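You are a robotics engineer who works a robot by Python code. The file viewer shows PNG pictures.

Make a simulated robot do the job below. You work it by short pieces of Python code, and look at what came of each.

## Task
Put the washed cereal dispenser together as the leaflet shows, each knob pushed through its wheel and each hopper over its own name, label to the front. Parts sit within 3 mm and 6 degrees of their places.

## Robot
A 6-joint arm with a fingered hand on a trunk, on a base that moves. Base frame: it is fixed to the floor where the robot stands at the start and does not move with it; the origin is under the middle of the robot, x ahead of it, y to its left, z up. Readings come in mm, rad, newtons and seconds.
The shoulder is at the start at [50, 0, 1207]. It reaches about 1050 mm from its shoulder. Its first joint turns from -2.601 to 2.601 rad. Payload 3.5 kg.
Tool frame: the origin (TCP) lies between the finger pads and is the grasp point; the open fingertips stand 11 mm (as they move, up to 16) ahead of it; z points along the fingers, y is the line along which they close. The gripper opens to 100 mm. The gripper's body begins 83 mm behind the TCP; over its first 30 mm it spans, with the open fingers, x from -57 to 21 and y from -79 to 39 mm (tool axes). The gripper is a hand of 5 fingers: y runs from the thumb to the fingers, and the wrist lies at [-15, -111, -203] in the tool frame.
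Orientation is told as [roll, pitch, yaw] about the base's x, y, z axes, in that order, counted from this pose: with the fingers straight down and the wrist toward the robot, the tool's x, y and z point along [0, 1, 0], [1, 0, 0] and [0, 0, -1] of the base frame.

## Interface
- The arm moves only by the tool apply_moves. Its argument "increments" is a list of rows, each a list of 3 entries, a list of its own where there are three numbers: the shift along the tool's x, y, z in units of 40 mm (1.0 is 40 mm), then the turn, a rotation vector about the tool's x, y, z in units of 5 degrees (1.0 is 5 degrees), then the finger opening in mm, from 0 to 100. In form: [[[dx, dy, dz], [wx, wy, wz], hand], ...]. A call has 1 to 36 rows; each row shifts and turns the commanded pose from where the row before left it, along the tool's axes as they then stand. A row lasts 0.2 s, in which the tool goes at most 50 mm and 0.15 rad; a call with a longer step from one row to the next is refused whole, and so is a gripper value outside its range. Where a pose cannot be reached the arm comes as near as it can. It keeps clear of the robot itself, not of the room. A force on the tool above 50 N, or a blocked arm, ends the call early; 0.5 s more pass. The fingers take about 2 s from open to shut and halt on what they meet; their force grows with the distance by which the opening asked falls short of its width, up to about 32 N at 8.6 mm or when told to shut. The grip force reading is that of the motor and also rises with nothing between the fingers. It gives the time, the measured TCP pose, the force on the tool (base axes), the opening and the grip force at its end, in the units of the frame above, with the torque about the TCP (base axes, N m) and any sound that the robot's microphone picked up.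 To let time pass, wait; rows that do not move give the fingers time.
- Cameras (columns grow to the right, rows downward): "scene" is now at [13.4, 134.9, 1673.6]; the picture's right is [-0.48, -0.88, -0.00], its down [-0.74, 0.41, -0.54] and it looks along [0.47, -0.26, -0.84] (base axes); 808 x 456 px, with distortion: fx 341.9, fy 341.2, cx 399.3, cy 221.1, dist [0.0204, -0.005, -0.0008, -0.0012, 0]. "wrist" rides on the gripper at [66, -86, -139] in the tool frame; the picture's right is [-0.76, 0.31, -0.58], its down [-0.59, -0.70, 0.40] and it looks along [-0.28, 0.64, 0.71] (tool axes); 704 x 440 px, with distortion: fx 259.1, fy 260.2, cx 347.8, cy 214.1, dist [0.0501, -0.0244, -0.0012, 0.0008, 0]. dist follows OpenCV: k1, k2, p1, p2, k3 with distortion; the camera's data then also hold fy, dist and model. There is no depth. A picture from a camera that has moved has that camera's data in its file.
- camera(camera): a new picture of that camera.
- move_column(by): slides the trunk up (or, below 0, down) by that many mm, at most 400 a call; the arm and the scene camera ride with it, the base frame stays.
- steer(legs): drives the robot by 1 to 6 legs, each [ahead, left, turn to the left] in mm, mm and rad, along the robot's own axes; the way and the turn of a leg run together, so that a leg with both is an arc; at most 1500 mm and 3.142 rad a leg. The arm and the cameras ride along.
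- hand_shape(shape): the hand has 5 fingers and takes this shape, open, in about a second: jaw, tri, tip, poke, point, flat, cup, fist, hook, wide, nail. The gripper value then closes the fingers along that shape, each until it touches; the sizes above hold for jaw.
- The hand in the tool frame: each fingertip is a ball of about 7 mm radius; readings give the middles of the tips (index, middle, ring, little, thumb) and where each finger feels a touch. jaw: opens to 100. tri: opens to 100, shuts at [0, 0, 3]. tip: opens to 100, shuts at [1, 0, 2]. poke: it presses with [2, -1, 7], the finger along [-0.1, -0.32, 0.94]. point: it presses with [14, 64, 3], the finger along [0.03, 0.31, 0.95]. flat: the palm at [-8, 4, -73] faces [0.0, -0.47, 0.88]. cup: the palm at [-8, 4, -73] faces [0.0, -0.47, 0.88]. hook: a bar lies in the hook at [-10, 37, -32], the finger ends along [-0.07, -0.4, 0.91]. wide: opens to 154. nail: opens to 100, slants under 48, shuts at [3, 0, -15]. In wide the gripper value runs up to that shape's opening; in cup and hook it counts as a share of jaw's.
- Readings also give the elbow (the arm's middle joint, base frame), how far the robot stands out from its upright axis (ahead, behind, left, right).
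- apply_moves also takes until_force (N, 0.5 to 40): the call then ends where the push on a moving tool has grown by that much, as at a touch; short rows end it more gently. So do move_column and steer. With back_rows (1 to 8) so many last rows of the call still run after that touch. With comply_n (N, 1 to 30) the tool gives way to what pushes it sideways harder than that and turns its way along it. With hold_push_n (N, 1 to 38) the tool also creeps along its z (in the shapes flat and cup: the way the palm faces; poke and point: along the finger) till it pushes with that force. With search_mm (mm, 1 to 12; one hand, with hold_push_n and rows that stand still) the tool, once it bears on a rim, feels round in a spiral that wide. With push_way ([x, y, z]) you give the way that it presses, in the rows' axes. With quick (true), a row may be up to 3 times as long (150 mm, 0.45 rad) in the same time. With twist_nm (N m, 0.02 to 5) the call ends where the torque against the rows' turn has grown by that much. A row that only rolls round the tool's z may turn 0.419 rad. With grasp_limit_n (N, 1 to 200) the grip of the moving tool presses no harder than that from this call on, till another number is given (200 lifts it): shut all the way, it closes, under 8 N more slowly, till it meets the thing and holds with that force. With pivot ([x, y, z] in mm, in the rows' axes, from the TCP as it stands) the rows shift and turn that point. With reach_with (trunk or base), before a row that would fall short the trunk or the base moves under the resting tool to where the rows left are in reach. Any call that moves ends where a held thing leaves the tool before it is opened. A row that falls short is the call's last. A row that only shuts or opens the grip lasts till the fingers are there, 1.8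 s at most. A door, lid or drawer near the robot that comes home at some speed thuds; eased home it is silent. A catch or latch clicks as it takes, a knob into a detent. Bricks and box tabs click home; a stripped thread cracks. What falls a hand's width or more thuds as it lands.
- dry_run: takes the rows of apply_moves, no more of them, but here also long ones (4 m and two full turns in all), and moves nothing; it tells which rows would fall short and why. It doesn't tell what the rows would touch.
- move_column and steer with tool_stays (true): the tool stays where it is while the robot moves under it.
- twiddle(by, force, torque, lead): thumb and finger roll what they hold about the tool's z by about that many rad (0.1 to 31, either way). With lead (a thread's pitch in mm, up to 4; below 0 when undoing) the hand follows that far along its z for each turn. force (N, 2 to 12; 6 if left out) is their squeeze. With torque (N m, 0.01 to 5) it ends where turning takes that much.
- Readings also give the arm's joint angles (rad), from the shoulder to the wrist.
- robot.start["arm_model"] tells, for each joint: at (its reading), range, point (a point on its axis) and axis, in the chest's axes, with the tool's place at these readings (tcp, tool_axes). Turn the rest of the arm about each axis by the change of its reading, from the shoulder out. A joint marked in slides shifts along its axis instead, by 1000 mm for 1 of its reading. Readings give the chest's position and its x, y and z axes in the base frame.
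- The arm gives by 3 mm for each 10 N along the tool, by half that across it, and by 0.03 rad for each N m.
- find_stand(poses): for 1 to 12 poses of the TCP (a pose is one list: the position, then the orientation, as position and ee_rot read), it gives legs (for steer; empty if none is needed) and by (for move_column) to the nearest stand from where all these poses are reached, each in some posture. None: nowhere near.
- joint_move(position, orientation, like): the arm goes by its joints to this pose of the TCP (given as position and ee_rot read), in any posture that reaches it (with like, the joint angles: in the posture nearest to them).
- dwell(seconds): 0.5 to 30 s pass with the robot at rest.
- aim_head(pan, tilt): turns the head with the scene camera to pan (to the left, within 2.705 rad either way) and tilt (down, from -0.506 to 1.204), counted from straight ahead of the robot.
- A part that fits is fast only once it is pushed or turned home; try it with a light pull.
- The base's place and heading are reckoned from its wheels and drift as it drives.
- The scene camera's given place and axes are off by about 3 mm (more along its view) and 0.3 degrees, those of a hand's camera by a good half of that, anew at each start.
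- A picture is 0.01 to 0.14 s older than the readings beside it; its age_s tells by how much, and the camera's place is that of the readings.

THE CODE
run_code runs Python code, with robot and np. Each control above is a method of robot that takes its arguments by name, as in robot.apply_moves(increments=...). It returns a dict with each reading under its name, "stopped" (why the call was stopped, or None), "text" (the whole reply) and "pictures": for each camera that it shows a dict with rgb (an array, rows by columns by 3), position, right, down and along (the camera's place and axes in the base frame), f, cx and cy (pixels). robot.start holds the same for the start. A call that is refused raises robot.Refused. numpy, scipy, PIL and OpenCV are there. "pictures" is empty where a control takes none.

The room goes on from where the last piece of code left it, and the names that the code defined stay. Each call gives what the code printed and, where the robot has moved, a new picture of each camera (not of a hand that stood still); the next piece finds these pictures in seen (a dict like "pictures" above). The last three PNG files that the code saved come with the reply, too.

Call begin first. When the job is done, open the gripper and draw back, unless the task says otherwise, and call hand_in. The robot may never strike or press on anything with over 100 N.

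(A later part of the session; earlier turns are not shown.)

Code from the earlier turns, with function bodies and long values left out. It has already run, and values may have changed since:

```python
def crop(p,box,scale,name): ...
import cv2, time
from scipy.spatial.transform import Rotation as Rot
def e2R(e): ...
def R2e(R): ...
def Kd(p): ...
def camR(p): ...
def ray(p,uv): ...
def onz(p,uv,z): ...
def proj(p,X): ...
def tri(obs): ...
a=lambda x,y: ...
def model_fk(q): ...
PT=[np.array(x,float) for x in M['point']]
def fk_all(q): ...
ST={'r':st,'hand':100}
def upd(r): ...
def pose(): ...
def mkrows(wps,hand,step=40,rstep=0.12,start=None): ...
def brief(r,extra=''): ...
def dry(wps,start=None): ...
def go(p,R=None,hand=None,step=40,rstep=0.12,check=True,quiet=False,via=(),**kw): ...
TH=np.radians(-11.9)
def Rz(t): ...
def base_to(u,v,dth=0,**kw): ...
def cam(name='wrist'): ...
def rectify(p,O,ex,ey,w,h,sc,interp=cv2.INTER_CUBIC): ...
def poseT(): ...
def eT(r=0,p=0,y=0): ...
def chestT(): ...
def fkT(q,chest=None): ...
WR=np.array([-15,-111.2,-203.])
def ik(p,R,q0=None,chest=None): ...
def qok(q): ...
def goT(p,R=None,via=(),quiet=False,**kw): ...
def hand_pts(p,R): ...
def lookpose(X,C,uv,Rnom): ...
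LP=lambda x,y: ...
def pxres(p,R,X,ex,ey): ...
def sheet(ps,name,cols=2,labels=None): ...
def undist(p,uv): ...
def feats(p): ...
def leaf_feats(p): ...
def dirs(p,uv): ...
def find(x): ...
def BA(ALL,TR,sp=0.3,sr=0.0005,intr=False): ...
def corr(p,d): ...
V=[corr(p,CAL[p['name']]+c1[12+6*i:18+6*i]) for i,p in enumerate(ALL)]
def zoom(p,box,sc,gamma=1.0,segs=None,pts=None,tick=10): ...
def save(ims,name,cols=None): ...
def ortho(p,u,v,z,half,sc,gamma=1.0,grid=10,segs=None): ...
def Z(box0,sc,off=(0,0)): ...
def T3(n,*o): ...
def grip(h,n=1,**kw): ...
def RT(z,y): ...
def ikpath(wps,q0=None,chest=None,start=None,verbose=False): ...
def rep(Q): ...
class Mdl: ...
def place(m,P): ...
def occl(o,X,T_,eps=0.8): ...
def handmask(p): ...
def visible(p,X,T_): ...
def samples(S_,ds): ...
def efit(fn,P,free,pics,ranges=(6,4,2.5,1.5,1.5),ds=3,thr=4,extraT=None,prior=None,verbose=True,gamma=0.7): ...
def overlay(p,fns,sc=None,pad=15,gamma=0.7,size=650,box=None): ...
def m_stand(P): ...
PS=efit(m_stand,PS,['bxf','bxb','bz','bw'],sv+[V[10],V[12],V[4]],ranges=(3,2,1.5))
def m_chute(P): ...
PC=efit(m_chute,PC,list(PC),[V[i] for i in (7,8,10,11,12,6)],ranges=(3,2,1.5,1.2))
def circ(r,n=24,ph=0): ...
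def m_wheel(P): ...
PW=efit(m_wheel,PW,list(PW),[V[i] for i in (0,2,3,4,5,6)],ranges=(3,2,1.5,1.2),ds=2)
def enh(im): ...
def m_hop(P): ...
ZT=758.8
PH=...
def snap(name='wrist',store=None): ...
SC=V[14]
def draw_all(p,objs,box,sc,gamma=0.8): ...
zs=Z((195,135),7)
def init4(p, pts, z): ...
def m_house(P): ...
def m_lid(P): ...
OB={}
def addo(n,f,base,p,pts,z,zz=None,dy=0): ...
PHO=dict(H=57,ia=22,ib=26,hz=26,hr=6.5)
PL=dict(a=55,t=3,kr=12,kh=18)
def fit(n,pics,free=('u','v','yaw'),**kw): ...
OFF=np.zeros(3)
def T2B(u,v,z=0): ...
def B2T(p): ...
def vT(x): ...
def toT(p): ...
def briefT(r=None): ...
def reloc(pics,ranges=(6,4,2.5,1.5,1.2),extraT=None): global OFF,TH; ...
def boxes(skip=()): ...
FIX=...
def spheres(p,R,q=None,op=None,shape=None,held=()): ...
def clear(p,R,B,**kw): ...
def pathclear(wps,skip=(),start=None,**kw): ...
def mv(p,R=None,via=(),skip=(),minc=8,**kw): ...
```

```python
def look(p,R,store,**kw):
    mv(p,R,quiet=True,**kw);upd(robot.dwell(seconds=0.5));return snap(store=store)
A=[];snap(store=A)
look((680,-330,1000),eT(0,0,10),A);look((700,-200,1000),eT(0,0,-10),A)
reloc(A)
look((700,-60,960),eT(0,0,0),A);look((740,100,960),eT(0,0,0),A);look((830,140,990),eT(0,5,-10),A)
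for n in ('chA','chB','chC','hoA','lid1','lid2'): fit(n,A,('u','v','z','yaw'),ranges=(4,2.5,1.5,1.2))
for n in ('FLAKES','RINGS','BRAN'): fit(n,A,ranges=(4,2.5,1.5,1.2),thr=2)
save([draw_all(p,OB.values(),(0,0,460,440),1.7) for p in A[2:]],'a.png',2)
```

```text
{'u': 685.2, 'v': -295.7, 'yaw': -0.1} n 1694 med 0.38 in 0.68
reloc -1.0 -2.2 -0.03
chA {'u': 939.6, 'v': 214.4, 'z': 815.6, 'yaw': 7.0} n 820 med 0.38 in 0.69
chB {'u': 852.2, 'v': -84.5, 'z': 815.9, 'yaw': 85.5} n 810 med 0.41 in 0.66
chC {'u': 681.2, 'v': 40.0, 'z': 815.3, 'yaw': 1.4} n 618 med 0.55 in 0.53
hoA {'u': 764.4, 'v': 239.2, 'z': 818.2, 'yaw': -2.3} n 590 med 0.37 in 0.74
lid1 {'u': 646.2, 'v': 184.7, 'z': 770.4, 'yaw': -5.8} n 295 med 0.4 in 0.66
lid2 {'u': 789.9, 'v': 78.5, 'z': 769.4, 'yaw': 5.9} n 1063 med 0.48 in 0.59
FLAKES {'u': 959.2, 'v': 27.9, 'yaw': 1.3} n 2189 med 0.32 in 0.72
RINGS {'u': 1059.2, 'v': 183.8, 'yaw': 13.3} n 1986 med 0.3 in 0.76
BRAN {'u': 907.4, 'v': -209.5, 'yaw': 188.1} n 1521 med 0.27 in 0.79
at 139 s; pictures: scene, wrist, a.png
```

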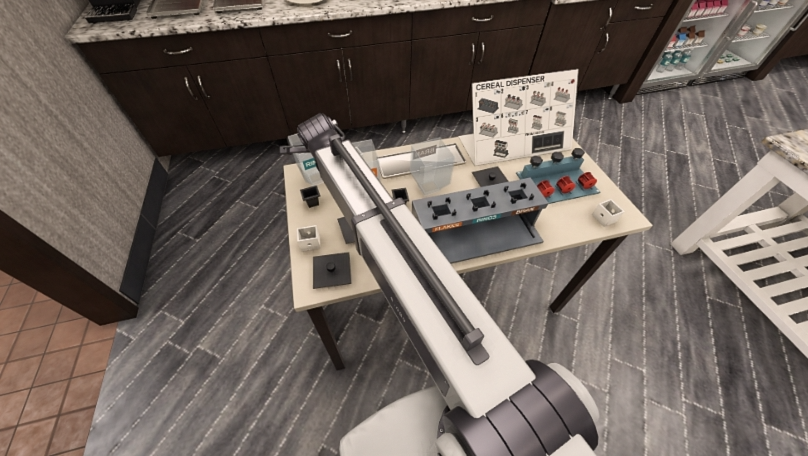

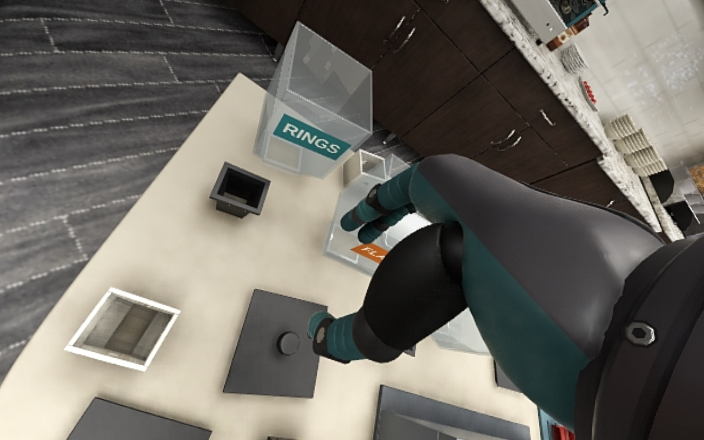

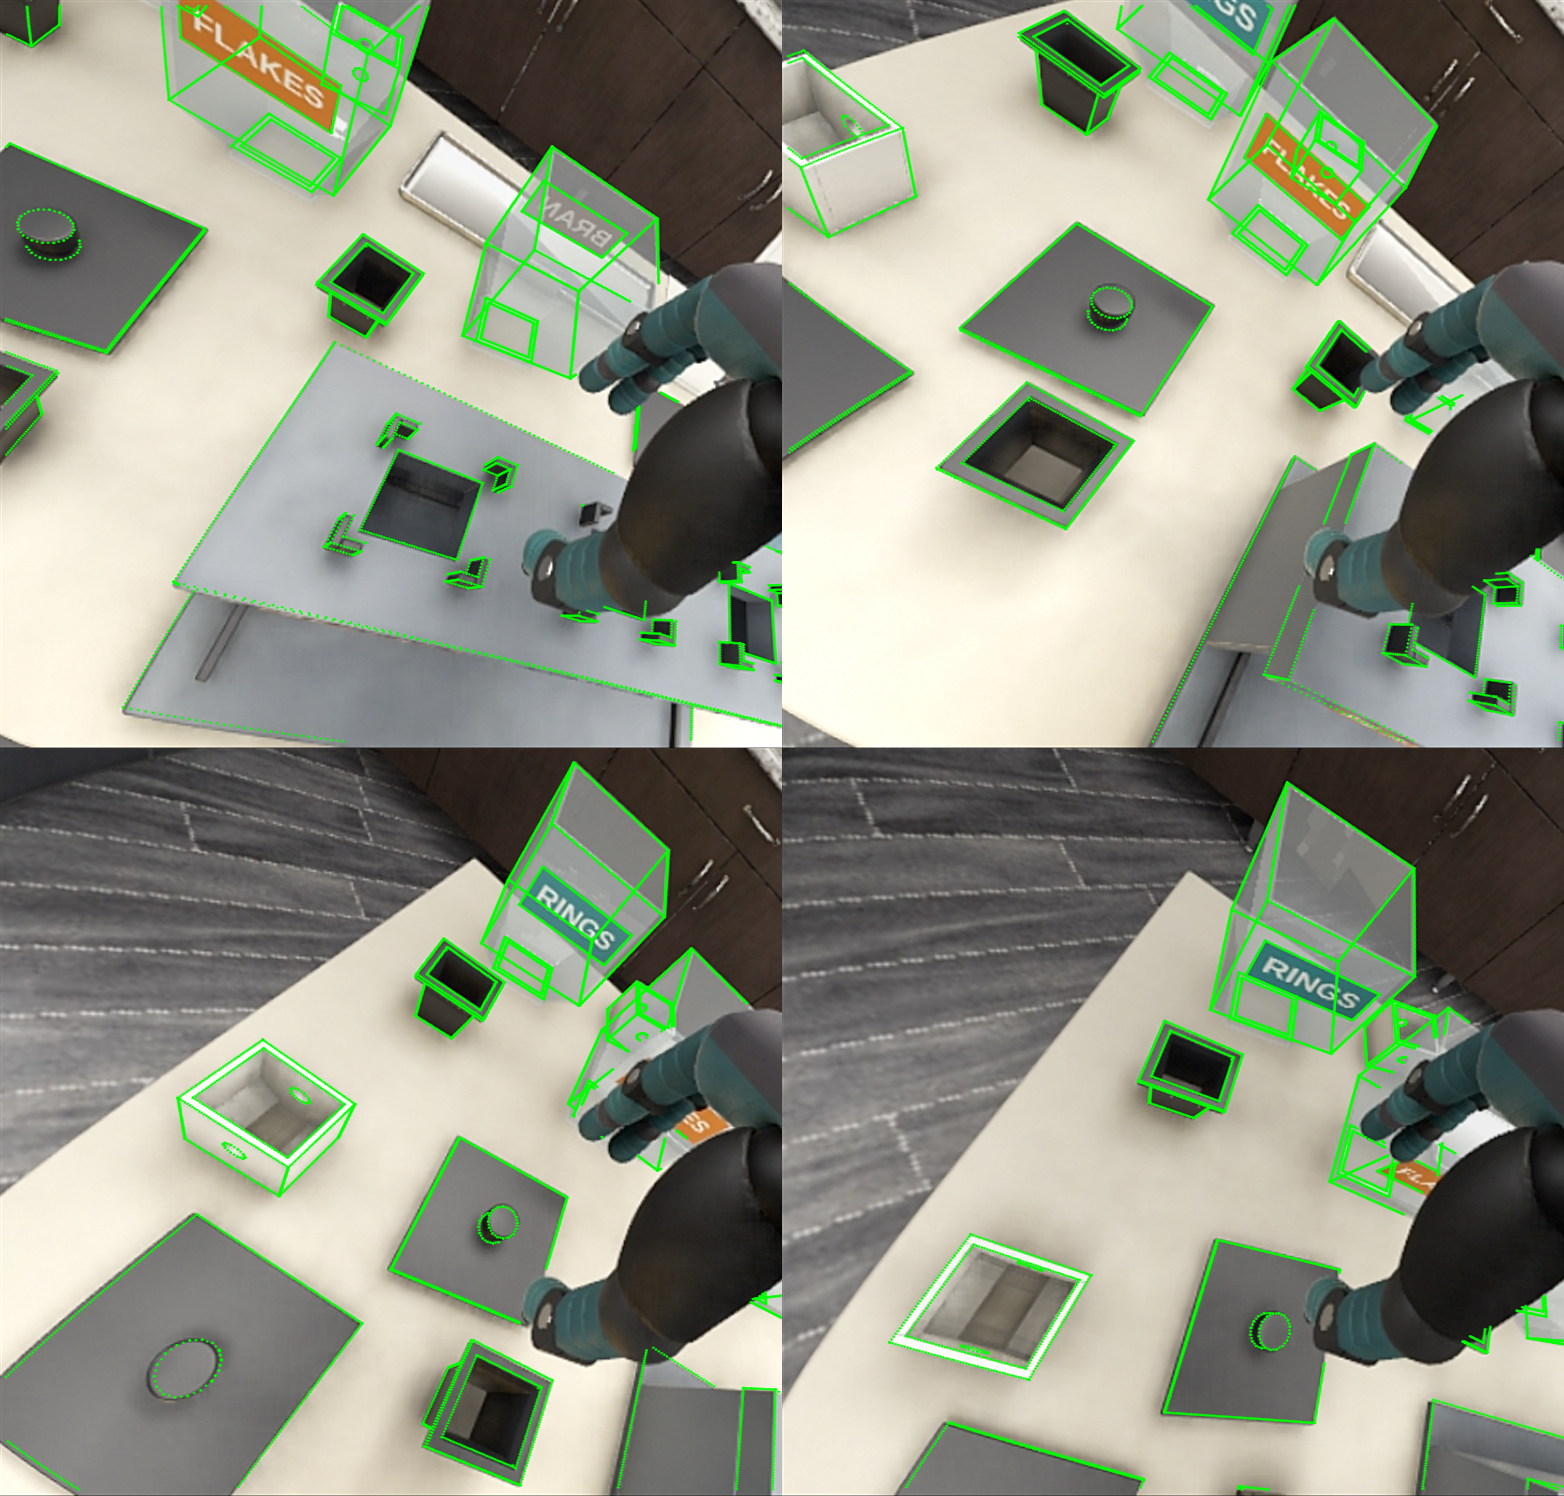

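```python
for n in ('chA','chB','chC','hoA'): OB[n][1]['z']=815.8
for n in ('lid1','lid2'): OB[n][1].update(PL,z=768)
for p in A:
    try: efit(m_chute,OB['chC'][1],['u','v','yaw'],[p],ranges=(4,2.5,1.5))
    except Exception as e: print('none')
def rel(d=(0,0,0),rv=(0,0,0),step=20,rstep=0.1,hand=None,pivot=None,quiet=False,extra=0,**kw):
    # shift d (T frame, mm) and turn rv (T frame, degrees) from the commanded pose
    p,R=poseT();Rn=Rot.from_rotvec(np.radians(rv)).as_matrix();p1=p+np.array(d,float)
    if pivot is not None: p1=np.array(pivot)+Rn@(p-np.array(pivot))+np.array(d,float)
    if hand is not None: ST['hand']=hand
    rows=mkrows([(p1,Rn@R)],ST['hand'],step,rstep,start=(p,R))+[[[0,0,0],[0,0,0],float(ST['hand'])]]*extra
    for i in range(0,len(rows),36):
        r=upd(robot.apply_moves(increments=rows[i:i+36],**kw))
        if r['stopped']: break
    if not quiet: briefT()
    return r
grip(68)
P=OB['chC'][1]
h=look((P['u'],P['v'],850),eT(0,0,P['yaw']),None,via=[((P['u'],P['v'],960),eT(0,0,P['yaw']))]);briefT()
P=efit(m_chute,P,['u','v','yaw'],[h],ranges=(4,2.5,1.5));efit(m_chute,P,['u','v','z','yaw'],[h],ranges=(2.5,1.5))
save(overlay(h,m_chute(P),pad=40),'a.png')
```

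```text
{'u': 681.3, 'v': 40.9, 'yaw': 1.4} n 168 med 0.06 in 1.0
{'u': 681.2, 'v': 39.8, 'yaw': 1.3} n 41 med 0.1 in 0.95
{'u': 680.6, 'v': 39.8, 'yaw': 1.0} n 54 med 0.18 in 0.65
{'u': 681.6, 'v': 39.6, 'yaw': 1.4} n 169 med 0.24 in 0.89
{'u': 680.4, 'v': 40.5, 'yaw': 1.1} n 192 med 0.12 in 0.91
{'u': 678.7, 'v': 40.0, 'yaw': -3.4} n 2 med 0.01 in 1.0
Traceback (most recent call last):
  File "code35", line 3, in look
    mv(p,R,quiet=True,**kw);upd(robot.dwell(seconds=0.5));return snap(store=store)
    ~~^^^^^^^^^^^^^^^^^^^^^
  File "code34", line 77, in mv
    return goT(p,R,via=via,**kw)
  File "code9", line 29, in goT
    r=go(T2B(*p),None if R is None else Rz(TH)@R,via=v,quiet=True,**kw)
  File "code6", line 31, in go
    if 'would fall short' in t: raise RuntimeError(t)
                                ^^^^^^^^^^^^^^^^^^^^^
RuntimeError: would fall short: row 3, 4 (row 3: joint 3 at its end (1 is at the shoulder); short by 7.0 mm and 0.0 rad; another posture of the arm reaches the last pose; with reach_with the robot looks for a place from which the rows are in reach)
at 140 s; pictures: scene, wrist
```

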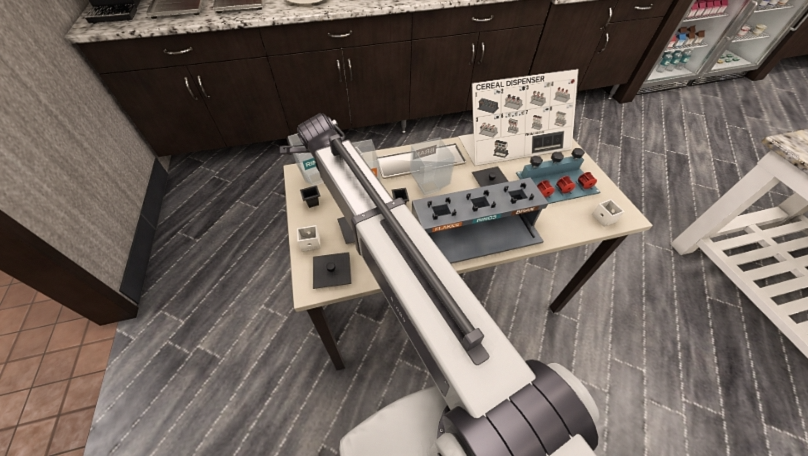

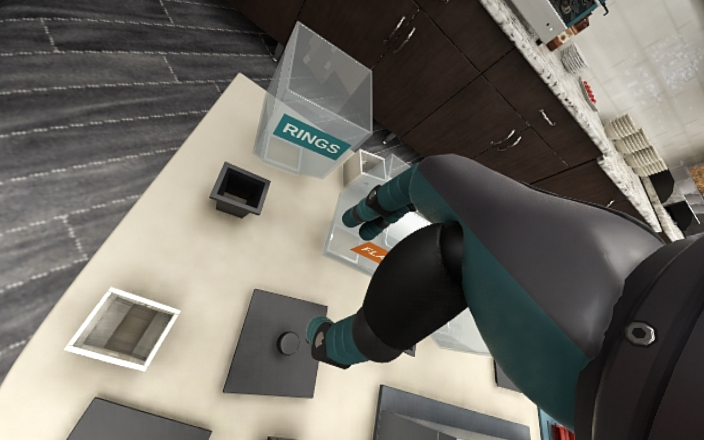

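```python
P=OB['chA'][1]
for pit in (0,-10):
    R=eT(0,pit,P['yaw']);print(clear((P['u'],P['v'],816),R,boxes(['chA']),op=66),ik(np.array([P['u'],P['v'],816]),R))
R=eT(0,0,P['yaw'])
h=look((P['u']-5,P['v'],850),R,None,via=[((P['u']-40,P['v'],980),R)],minc=5);briefT()
P=efit(m_chute,P,['u','v','yaw'],[h],ranges=(4,2.5,1.5));efit(m_chute,P,['u','v','z','yaw'],[h],ranges=(2.5,1.5))
save(overlay(h,m_chute(P),pad=40),'a.png')
```

```text
(-0.5, 'RINGS', [8.0, 46.0, -40.0]) [-0.28  1.33  0.    0.3  -0.15 -0.69  0.24]
(5.7, 'RINGS', [8.0, 43.0, -12.0]) [-0.29  1.29  0.    0.28 -0.26 -0.49  0.35]
Traceback (most recent call last):
  File "code37", line 6, in <module>
    h=look((P['u']-5,P['v'],850),R,None,via=[((P['u']-40,P['v'],980),R)],minc=5);briefT()
  File "code35", line 3, in look
    mv(p,R,quiet=True,**kw);upd(robot.dwell(seconds=0.5));return snap(store=store)
    ~~^^^^^^^^^^^^^^^^^^^^^
  File "code34", line 76, in mv
    if c[0]<minc: raise RuntimeError('clearance %s'%(c,))
                  ^^^^^^^^^^^^^^^^^^^^^^^^^^^^^^^^^^^^^^^
RuntimeError: clearance (3.8, 'RINGS', [8.0, 47.0, -40.0], [935.0, 214.0, 850.0])
at 140 s; pictures: none, as the robot has not moved
```

```python
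grip(76)
P=OB['chB'][1];R=eT(0,0,P['yaw']-90)
print(clear((P['u'],P['v'],816),R,boxes(['chB']),op=76))
h=look((P['u'],P['v'],845),R,None,via=[((800,0,1010),R),((P['u'],P['v'],1000),R)]);briefT()
P=efit(m_chute,P,['u','v','yaw'],[h],ranges=(4,2.5,1.5));efit(m_chute,P,['u','v','z','yaw'],[h],ranges=(2.5,1.5))
save(overlay(h,m_chute(P),pad=40),'a.png')
```

```text
(16.5, 'BRAN', [-42.0, 28.0, -72.0])
T [849.6 -82.3 844.4] rpy [-0.1  0.3 -4.3] F [1.  0.9 0. ] Tq [-0.01 -0.01  0.02] op 76.5 gf 0.0 q [ 0.1   1.33  0.    0.18  0.02 -0.69 -0.03] 
    mean force: [0.05, -0.19, 0.11]
{'u': 851.6, 'v': -84.8, 'yaw': 85.8} n 187 med 0.36 in 0.62
{'u': 850.9, 'v': -84.3, 'z': 817.0, 'yaw': 86.0} n 181 med 0.25 in 0.69
at 144 s; pictures: scene, wrist, a.png
```

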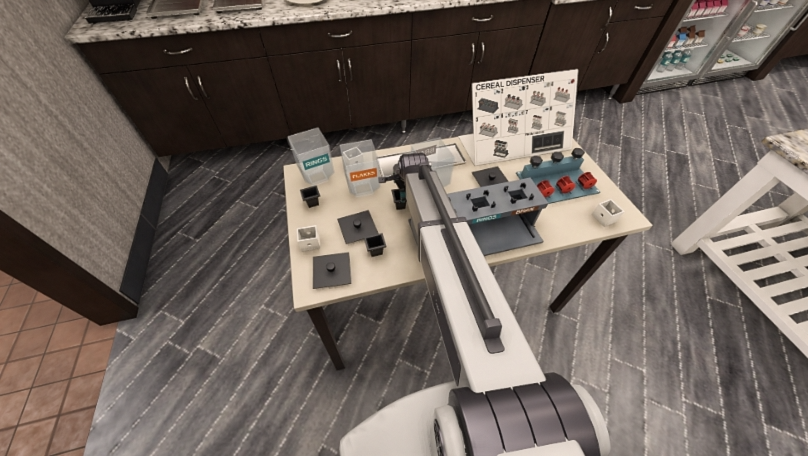

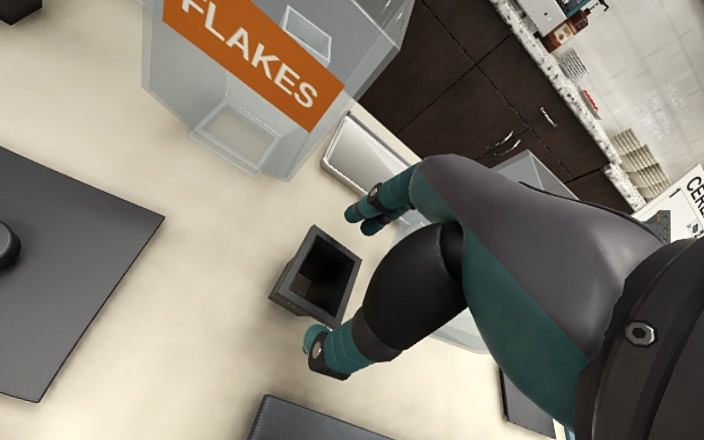

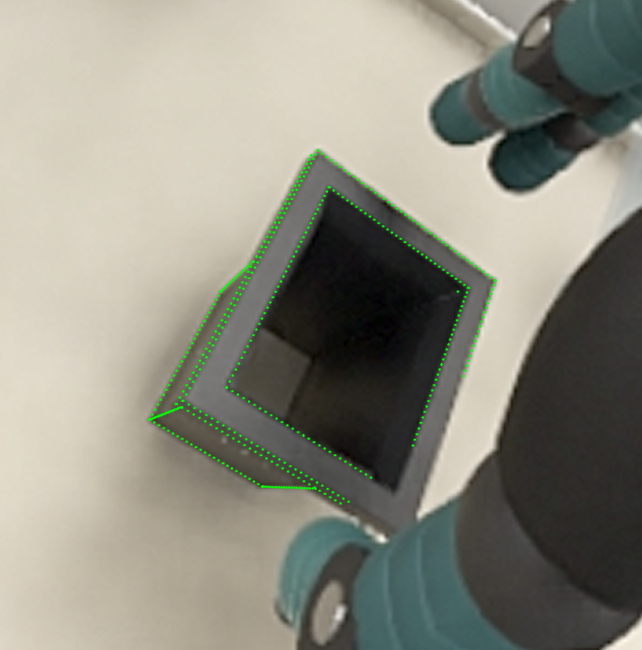

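```python
rel((1.8,-2.3,0),quiet=True);r=rel((0,0,-28),step=10,until_force=4)
p,R=poseT()
r=grip(50,3,grasp_limit_n=8);briefT();print(r['fingertips'])
h=snap();efit(m_chute,P,['u','v','z','yaw','rx','ry'],[h],ranges=(4,2.5,1.5))
```

```text
T [852.9 -86.5 817.3] rpy [-0.1  0.3 -4.3] F [ 0.3 -0.3 -0.5] Tq [ 0.03  0.02 -0.01] op 76.5 gf 0.0 q [ 0.1   1.29  0.    0.19  0.02 -0.65 -0.04] 
T [852.7 -86.5 817.6] rpy [-0.1  0.3 -4.3] F [0.5 0.5 0.8] Tq [-0.02  0.01 -0.01] op 54.5 gf 8.1 q [ 0.1   1.29  0.    0.19  0.02 -0.65 -0.04] 
    mean force: [0.11, -0.02, 0.29]
    touch: [[8.7, 28.5, 3.1], [-7.9, 29.1, 4.1], -, -, [-0.6, -30.7, 2.2]]
[[8.5, 32.9, 4.0], [-7.9, 34.0, 4.0], [-22.8, -19.6, -49.8], [-30.7, -17.8, -59.0], [-0.5, -37.2, 2.9]]
Traceback (most recent call last):
  File "code39", line 5, in <module>
    h=snap();efit(m_chute,P,['u','v','z','yaw','rx','ry'],[h],ranges=(4,2.5,1.5))
             ~~~~^^^^^^^^^^^^^^^^^^^^^^^^^^^^^^^^^^^^^^^^^^^^^^^^^^^^^^^^^^^^^^^^
  File "code25", line 86, in efit
    sol=least_squares(res,[P[k] for k in free],loss='cauchy',f_scale=max(0.35,rg/5),max_nfev=12,diff_step=None)
                           ~^^^
KeyError: 'rx'
at 149 s; pictures: scene, wrist
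```

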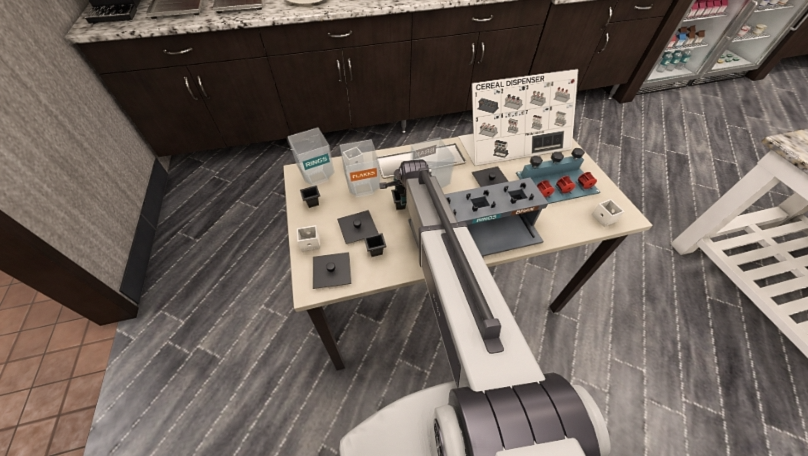

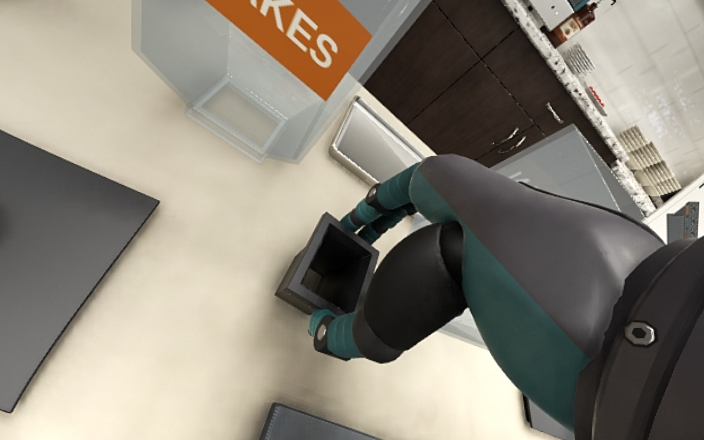

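```python
def PR(P): return np.array([P['u'],P['v'],P['z']]),Rot.from_euler('xyz',np.radians([P.get('rx',0),P.get('ry',0),P.get('yaw',0)])).as_matrix()
def setPR(P,t,R):
    e=np.degrees(Rot.from_matrix(R).as_euler('xyz'));return dict(P,u=t[0],v=t[1],z=t[2],rx=e[0],ry=e[1],yaw=e[2])
IH={}
def attach(n,tool=None):
    f,P=OB.pop(n);tp,tR=tool or poseT();t,R=PR(P);IH.clear();IH.update(n=n,f=f,P=P,t=tR.T@(t-tp),R=tR.T@R)
def heldP(tool=None):
    tp,tR=tool or poseT();return setPR(IH['P'],tp+tR@IH['t'],tR@IH['R'])
SIX=['u','v','z','yaw','rx','ry']
def fitheld(h,free=SIX,ranges=(4,2.5,1.5,1.2),**kw):
    print('held',end=' ');P=efit(IH['f'],heldP(h['tool']),list(free),[h],ranges=ranges,**kw);tp,tR=h['tool'];t,R=PR(P);IH.update(t=tR.T@(t-tp),R=tR.T@R);print('  in tool',IH['t'].round(1));return P
def toolfor(t,R):
    tR=R@IH['R'].T;return np.array(t,float)-tR@IH['t'],tR
OB['chB']=(m_chute,P);attach('chB')
r=rel((0,0,25),step=8)
h=snap();Ph=fitheld(h);save(overlay(h,m_chute(Ph),pad=40),'a.png')
```

```text
T [853.4 -87.  843.8] rpy [-0.1  0.3 -4.3] F [-0.1 -0.2 -0.4] Tq [ 0.02 -0.01  0.  ] op 54.6 gf 8.2 q [ 0.1   1.32  0.    0.19  0.02 -0.69 -0.04] 
    touch: [[8.5, 27.8, 2.7], [-8.2, 29.0, 4.0], -, -, [-0.2, -31.9, 3.3]]
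held {'u': 850.7, 'v': -85.7, 'z': 841.4, 'yaw': 85.8, 'rx': -0.0, 'ry': 0.5} n 124 med 0.19 in 0.66
  in tool [ 1.1 -2.8  2.4]
at 150 s; pictures: scene, wrist, a.png
```

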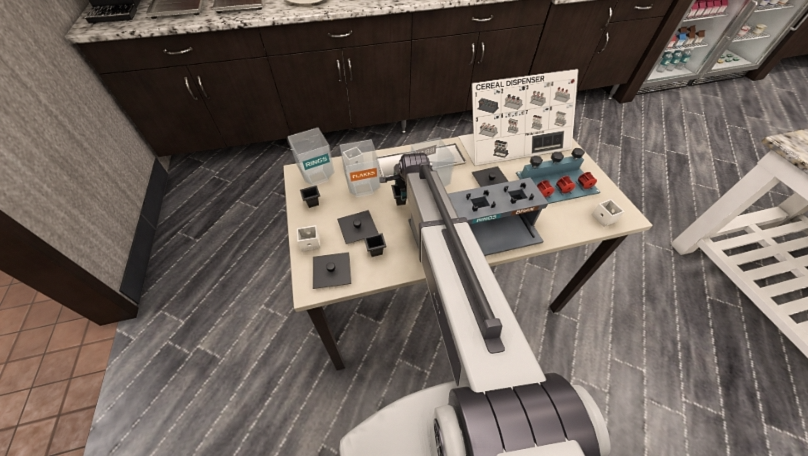

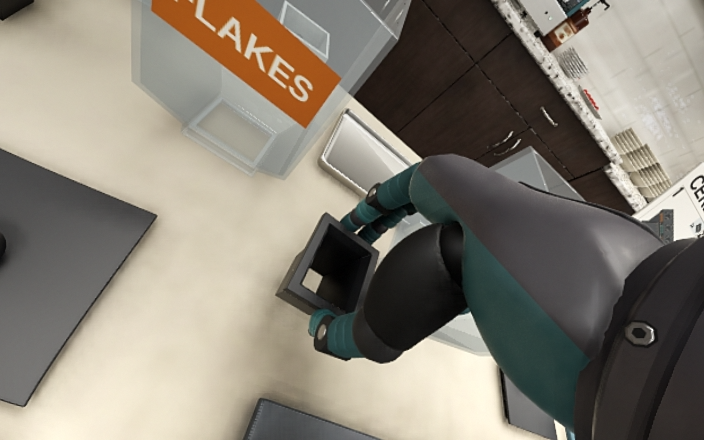

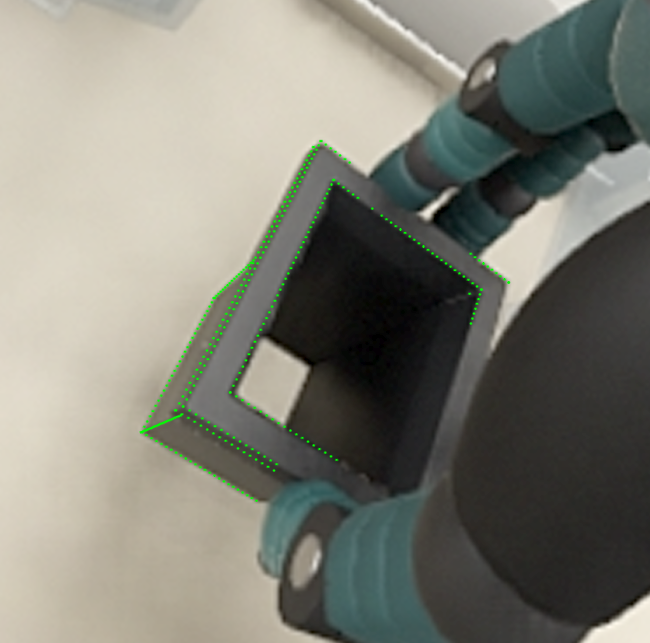

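```python
ST['held']=[((0,0,15),38),((0,0,42),24)]
def slot(k,z): return np.array([PS['u'],PS['v']+125*k,z])   # k=+1 FLAKES, 0 RINGS, -1 BRAN
tp,tR=toolfor(slot(0,985),np.eye(3));p,R=poseT()
print(tp,np.degrees(R2e(tR)));rep(ikpath([(p+[0,0,170],R),(tp+[0,0,25],tR)]))
h=look(tp,tR,None,via=[(p+[0,0,175],R),(tp+[0,0,30],tR)],minc=3);briefT()
Ph=fitheld(h);Pst=efit(m_stand,PS,['u','v','z','yaw'],[h],ranges=(4,2.5,1.5,1.2),extraT=m_chute(Ph)[1])
save(overlay(h,[m_chute(Ph),m_stand(Pst)],size=1200),'a.png')
```

```text
[ 685.04 -296.32  987.4 ] [  0.36   0.31 -90.11]
end [ 0.27  1.59  0.    0.11 -0.62 -1.42  1.34] min [ 0.1   1.38  0.    0.1  -0.62 -1.42 -0.04] max [ 0.27  1.59  0.    0.18  0.03 -0.74  1.34] ok True
T [ 683.5 -297.3  983.6] rpy [  0.6   0.4 -90.3] F [-0.   0.2  0.1] Tq [ 0.01 -0.01 -0.02] op 54.6 gf 8.0 q [ 0.27  1.54  0.    0.11 -0.62 -1.38  1.38] 
    mean force: [0.03, -0.31, -0.2]
    touch: [[9.2, 28.2, 3.1], [-8.0, 29.0, 4.4], -, -, [0.5, -31.9, 3.6]]
held {'u': 685.5, 'v': -295.3, 'z': 983.3, 'yaw': 0.1, 'rx': 0.0, 'ry': -0.1} n 100 med 0.26 in 0.66
  in tool [ 2.  -2.   0.3]
{'u': 685.4, 'v': -291.4, 'z': 899.1, 'yaw': 0.1} n 419 med 0.23 in 0.85
at 155 s; pictures: scene, wrist, a.png
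```

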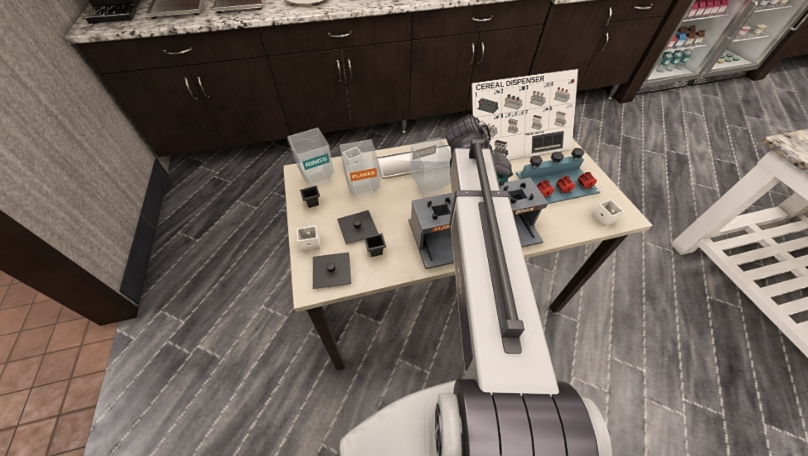

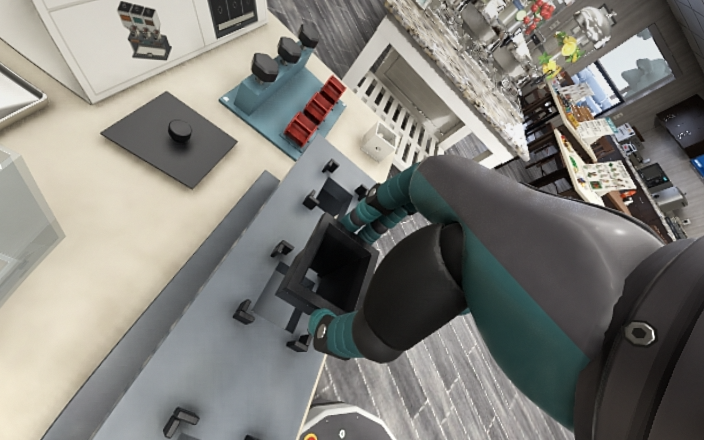

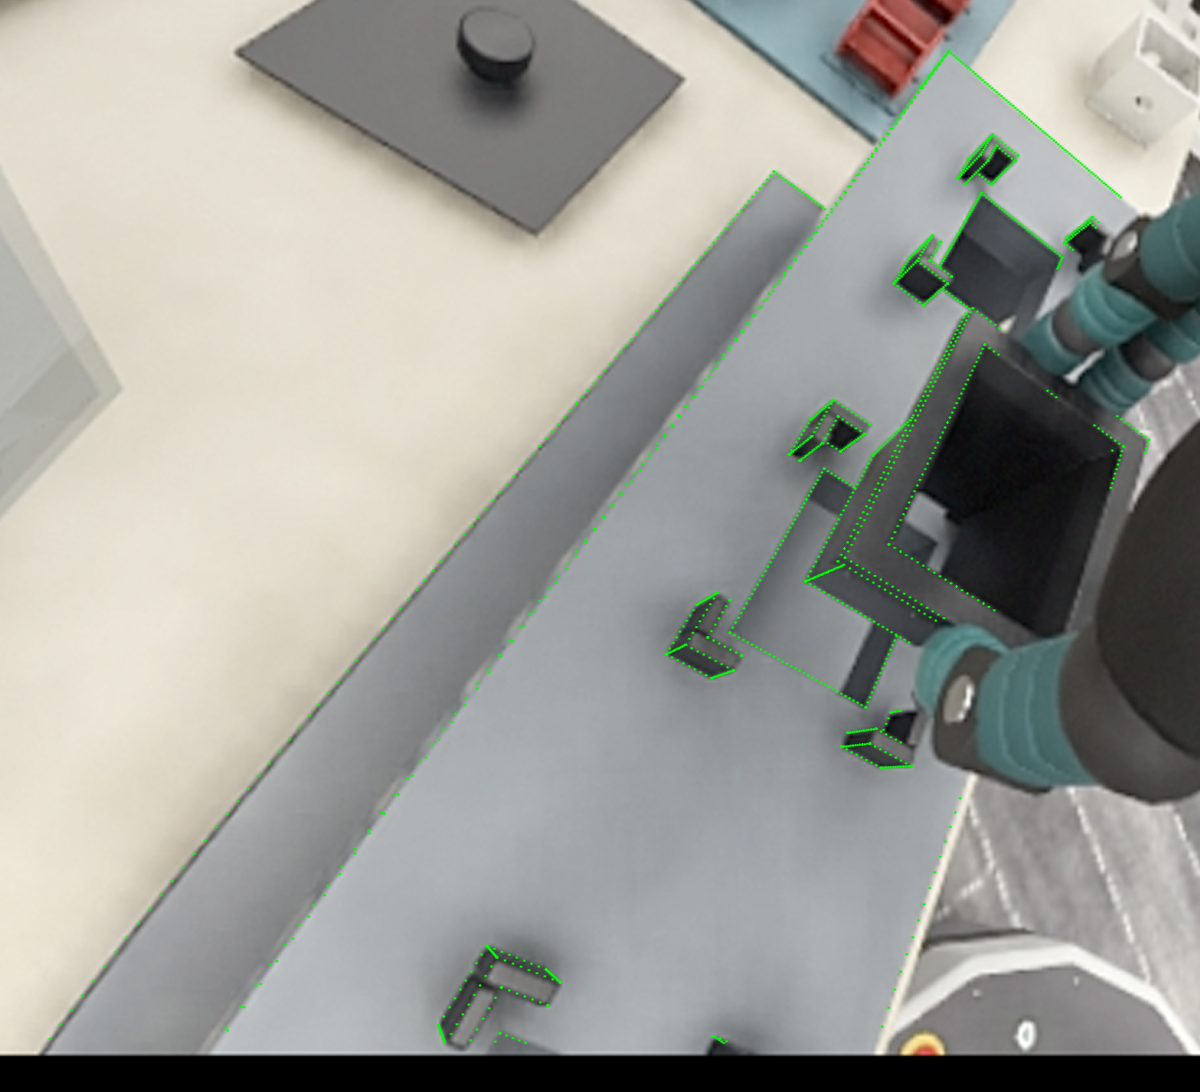

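```python
IH['t']=np.array([1.5,-2.2,1.5])
def align(k,h,free=('u','v','yaw','rx','ry'),others=()):
    Ph=fitheld(h,free,ranges=(2.5,1.5,1.2))
    ex=np.vstack([IH['f'](Ph)[1]]+[f(P)[1] for n,(f,P) in OB.items() if n[:2] in('ch','ho') and P['z']>890])
    print('stand',end=' ');Pst=efit(m_stand,PS,['u','v','z','yaw'],[h],ranges=(4,2.5,1.5,1.2),extraT=ex)
    t,R=PR(Pst);tg=t+R@np.array([0,125*k,0]);d=tg-PR(Ph)[0];dy=(Pst['yaw']-Ph['yaw']+90)%180-90
    print('to go',d.round(1),'yaw',round(dy,1),'tilt',round(Ph['rx'],1),round(Ph['ry'],1));return Ph,Pst,d,dy
Ph,Pst,d,dy=align(0,h)
rel((d[0],d[1],0),quiet=True);r=rel((0,0,d[2]+27),step=10,until_force=3)
h=snap();Ph,Pst,d,dy=align(0,h)
save(overlay(h,[m_chute(Ph),m_stand(Pst)],box=np.array([200,170,420,390]),sc=5),'a.png')
```

```text
held {'u': 684.6, 'v': -295.8, 'yaw': 0.5, 'rx': 0.1, 'ry': -0.8} n 89 med 0.21 in 0.82
  in tool [ 1.1 -1.5  1.5]
stand {'u': 685.4, 'v': -291.4, 'z': 899.1, 'yaw': 0.1} n 418 med 0.22 in 0.86
to go [  0.8   4.3 -83.1] yaw -0.4 tilt 0.1 -0.8
T [ 685.9 -291.9  929.1] rpy [  0.6   0.4 -90.3] F [0.1 0.2 0.5] Tq [-0.05 -0.02  0.  ] op 54.0 gf 7.9 q [ 0.26  1.44  0.    0.12 -0.64 -1.31  1.44] 
    touch: [[8.6, 29.4, 2.0], [-8.8, 28.6, 4.1], -, -, [0.3, -30.8, 3.0]]
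held {'u': 686.7, 'v': -289.5, 'yaw': 1.1, 'rx': -0.2, 'ry': -3.2} n 104 med 0.35 in 0.69
  in tool [ 0.7 -2.4  1.5]
stand {'u': 685.7, 'v': -293.0, 'z': 897.0, 'yaw': -0.0} n 309 med 0.37 in 0.7
to go [ -1.   -3.5 -30.6] yaw -1.1 tilt -0.2 -3.2
at 158 s; pictures: scene, wrist, a.png
```

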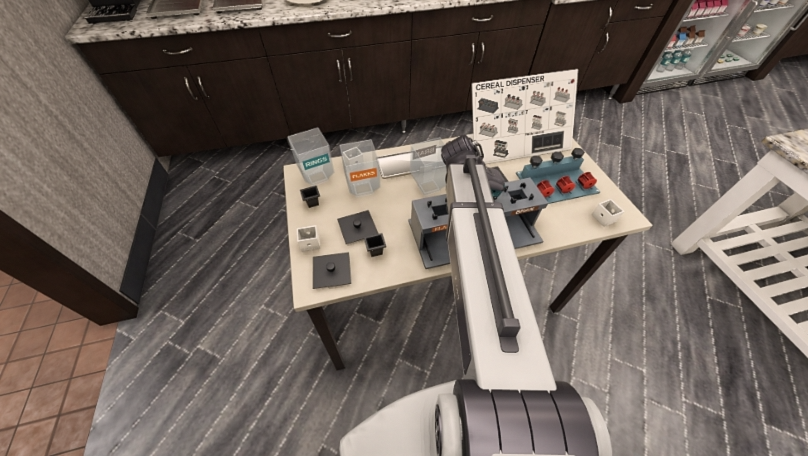

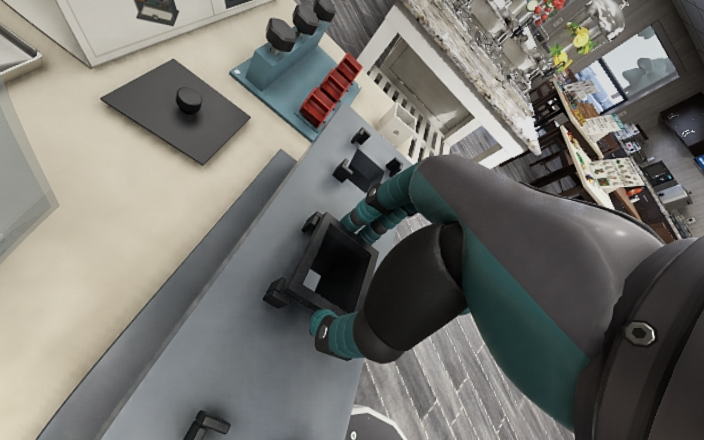

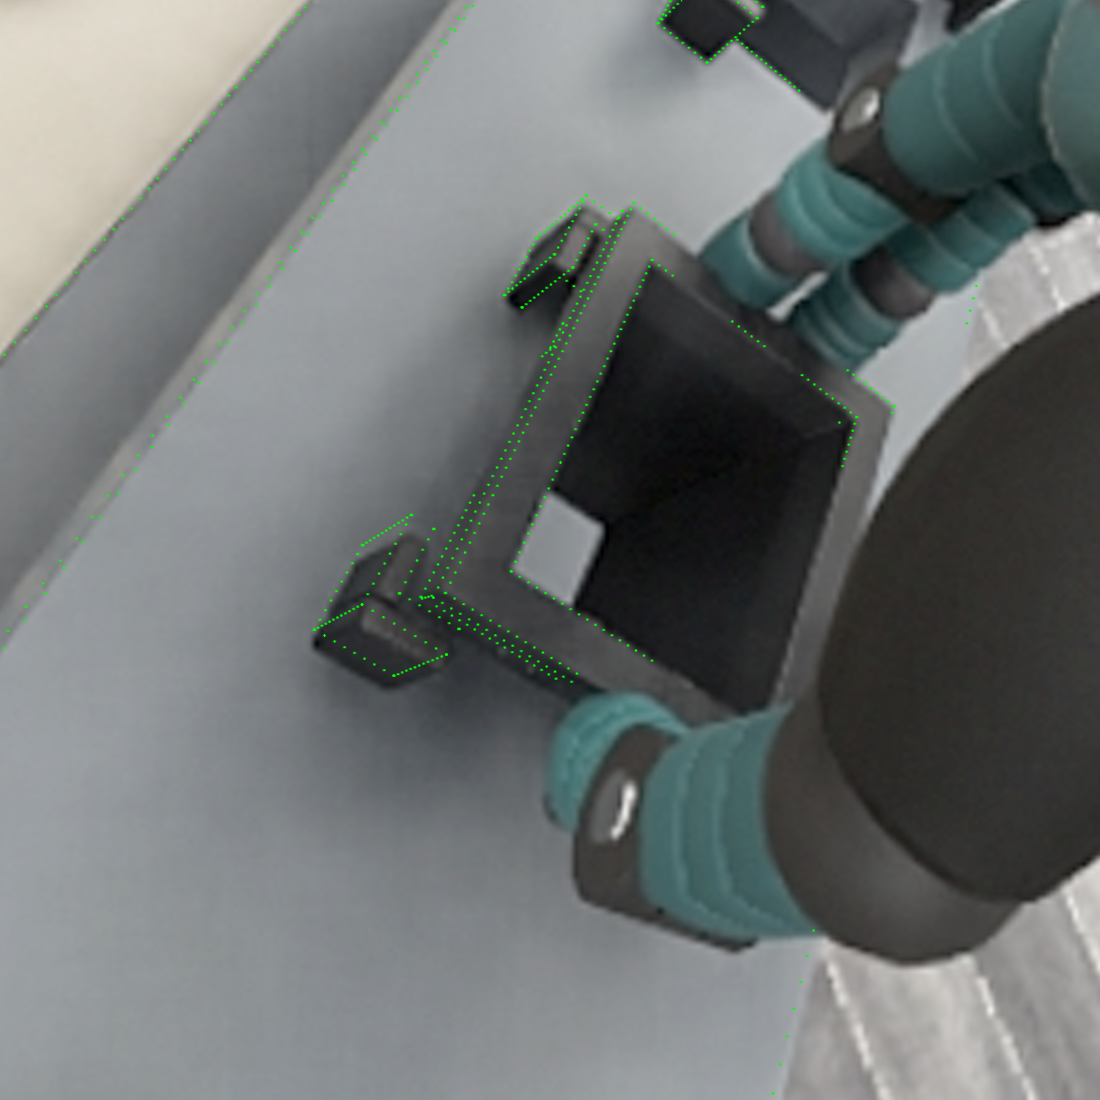

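```python
def gradimg(p):
    if 'grad' not in p:
        g=cv2.GaussianBlur((255*(p['rgb']/255.)**0.7).astype('f4'),(0,0),0.6)
        p['grad']=(cv2.Sobel(g,cv2.CV_32F,1,0,ksize=1)/2,cv2.Sobel(g,cv2.CV_32F,0,1,ksize=1)/2)
    return p['grad']
def coarse(fn,P,pics,du=(-4,4.1,1),dv=(-4,4.1,1),dz=(0,),dyaw=(0,),extraT=None,ds=3,cap=12):
    best=(-1,None)
    for yw in dyaw:
        Q=dict(P,yaw=P['yaw']+yw);S_,T_=fn(Q);si,tt=samples(S_,ds)
        if extraT is not None: T_=np.vstack([T_,extraT])
        X=S_[si,0]+(S_[si,1]-S_[si,0])*tt[:,None];D=S_[si,1]-S_[si,0];D/=np.linalg.norm(D,axis=1,keepdims=True)+1e-9
        offs=np.array([(a_,b_,c_) for a_ in np.arange(*du) for b_ in np.arange(*dv) for c_ in dz]);sc=np.zeros(len(offs))
        for p in pics:
            ok,uv=visible(p,X,T_)
            if ok.sum()==0: continue
            uv=uv[ok];Xo=X[ok];tg=proj(p,Xo+D[ok]*0.5)-uv;tg/=np.linalg.norm(tg,axis=1,keepdims=True)+1e-9
            J=np.stack([proj(p,Xo+e)-uv for e in np.eye(3)],-1);U=uv[None]+np.einsum('nij,kj->kni',J,offs);gx,gy=gradimg(p)
            U=U.astype('f4');a_=cv2.remap(gx,U[...,0],U[...,1],cv2.INTER_LINEAR);b_=cv2.remap(gy,U[...,0],U[...,1],cv2.INTER_LINEAR)
            g=np.linalg.norm(-a_*tg[None,:,1:2]+b_*tg[None,:,0:1],axis=2)/1.732;sc+=np.sqrt(np.minimum(g,cap*3)).sum(1)
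        k=sc.argmax()
        if sc[k]>best[0]: best=(sc[k],dict(Q,u=Q['u']+offs[k,0],v=Q['v']+offs[k,1],z=Q['z']+offs[k,2]))
    return best[1]
def still(store=None):
    upd(robot.dwell(seconds=0.5));return snap(store=store)
def occT():
    L=[f(P)[1] for n,(f,P) in OB.items() if n[:2] in('ch','ho') and P['z']>890]
    return L
def standfit(h,free=('u','v','z','yaw')):
    L=occT()+([IH['f'](heldP(h['tool']))[1]] if IH else []);ex=np.vstack(L) if L else None
    P=coarse(m_stand,PS,[h],(-4,4.1,0.7),(-4,4.1,0.7),(-2,-1,0,1,2),extraT=ex)
    print('stand',end=' ');return efit(m_stand,P,list(free),[h],ranges=(2,1.5,1.2),extraT=ex)
def align(k,h):
    Ph=heldP(h['tool']);Pst=standfit(h)
    t,R=PR(Pst);tg=t+R@np.array([0,125*k,0]);d=tg-PR(Ph)[0];dy=(Pst['yaw']-Ph['yaw']+90)%180-90
    print('to go',d.round(1),'yaw',round(dy,1),'tilt',round(Ph['rx'],1),round(Ph['ry'],1));return Ph,Pst,d,dy
IH['t']=np.array([1.3,-1.9,1.5]);IH['R']=poseT()[1].T@Rot.from_euler('xyz',[0,-0.4,0.3],degrees=True).as_matrix()
Ph,Pst,d,dy=align(0,h)
h=still();Ph,Pst,d,dy=align(0,h)
save(overlay(h,[m_chute(Ph),m_stand(Pst)],box=np.array([200,170,420,390]),sc=5),'a.png')
```

```text
stand {'u': 685.8, 'v': -290.5, 'z': 898.8, 'yaw': 0.1} n 343 med 0.24 in 0.8
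to go [ -1.4  -0.5 -28.8] yaw -0.2 tilt 0.0 -0.4
stand {'u': 685.9, 'v': -290.5, 'z': 898.9, 'yaw': 0.1} n 342 med 0.25 in 0.8
to go [ -1.3  -0.5 -28.9] yaw -0.2 tilt 0.0 -0.4
at 158 s; pictures: scene, wrist, a.png
```

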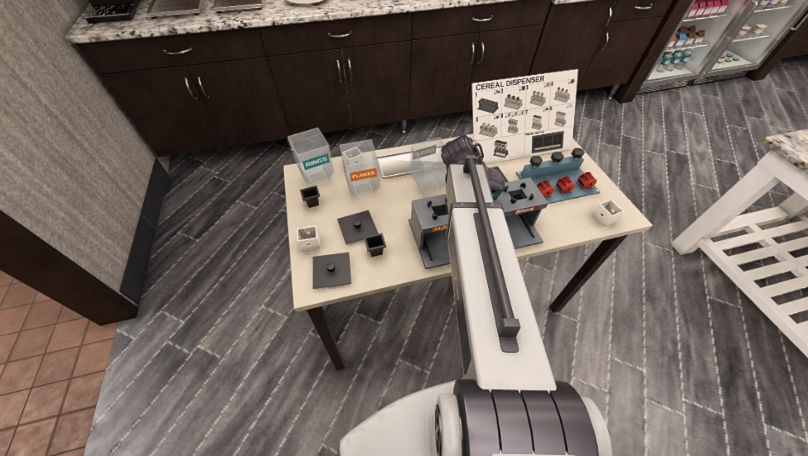

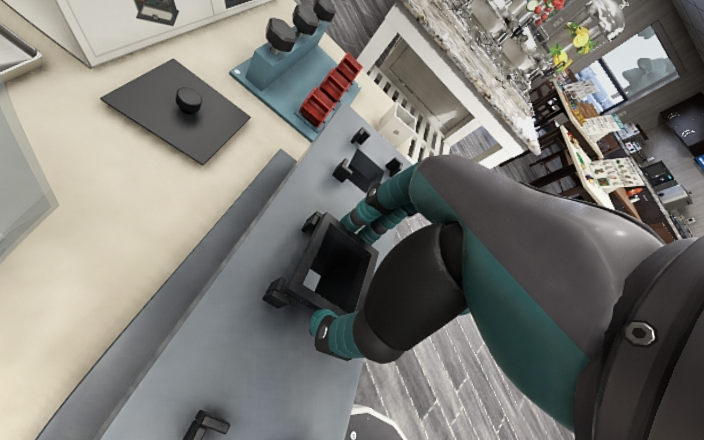

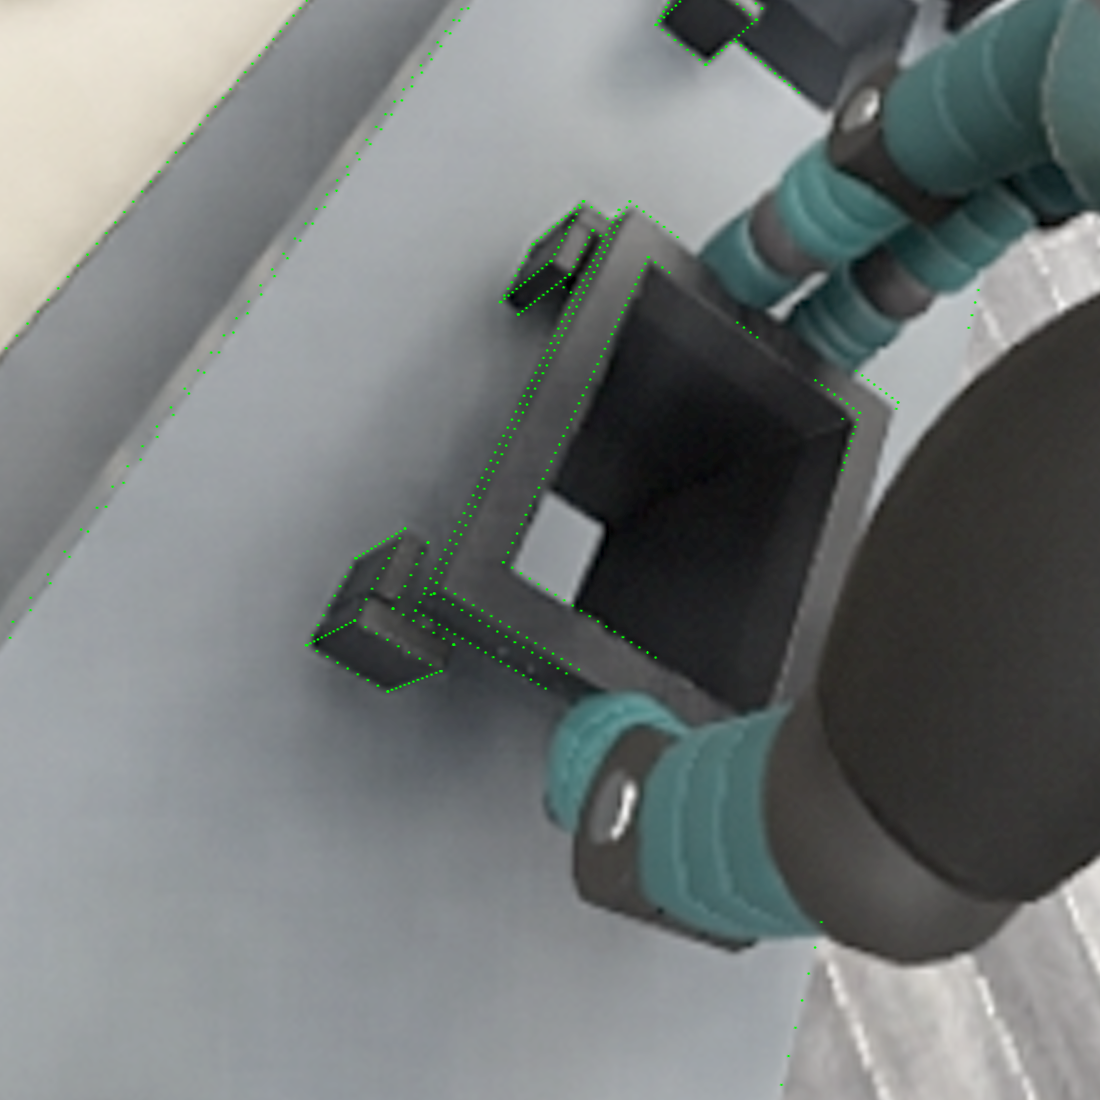

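```python
rel((-0.8,-0.5,0),quiet=True);r=rel((0,0,-19),step=2.5,until_force=2.5)
h=still();Ph,Pst,d,dy=align(0,h)
save(overlay(h,[m_chute(Ph),m_stand(Pst)],box=np.array([200,170,420,390]),sc=4),'a.png')
```

```text
T [ 684.9 -292.5  921.6] rpy [  0.6   0.4 -90.2] F [ 0.1 -1.1 -0.7] Tq [0.03 0.02 0.03] op 54.8 gf 8.0 q [ 0.26  1.44  0.    0.12 -0.64 -1.3   1.44] STOP: stopped in row 5: the force on the tool changed by as much as was asked; the commanded pose now lies on the row's line, as far along as the tool got
    touch: [[8.5, 27.9, 2.9], [-8.9, 29.0, 5.0], -, -, [-0.3, -31.5, 2.4]]
    stopped in row 5: the force on the tool changed by as much as was asked; the commanded pose now lies on the row's line, as far along as the tool got
stand {'u': 685.9, 'v': -290.9, 'z': 898.7, 'yaw': 0.2} n 332 med 0.33 in 0.75
to go [ -0.3  -0.3 -21.5] yaw -0.2 tilt 0.0 -0.4
at 161 s; pictures: scene, wrist, a.png
```

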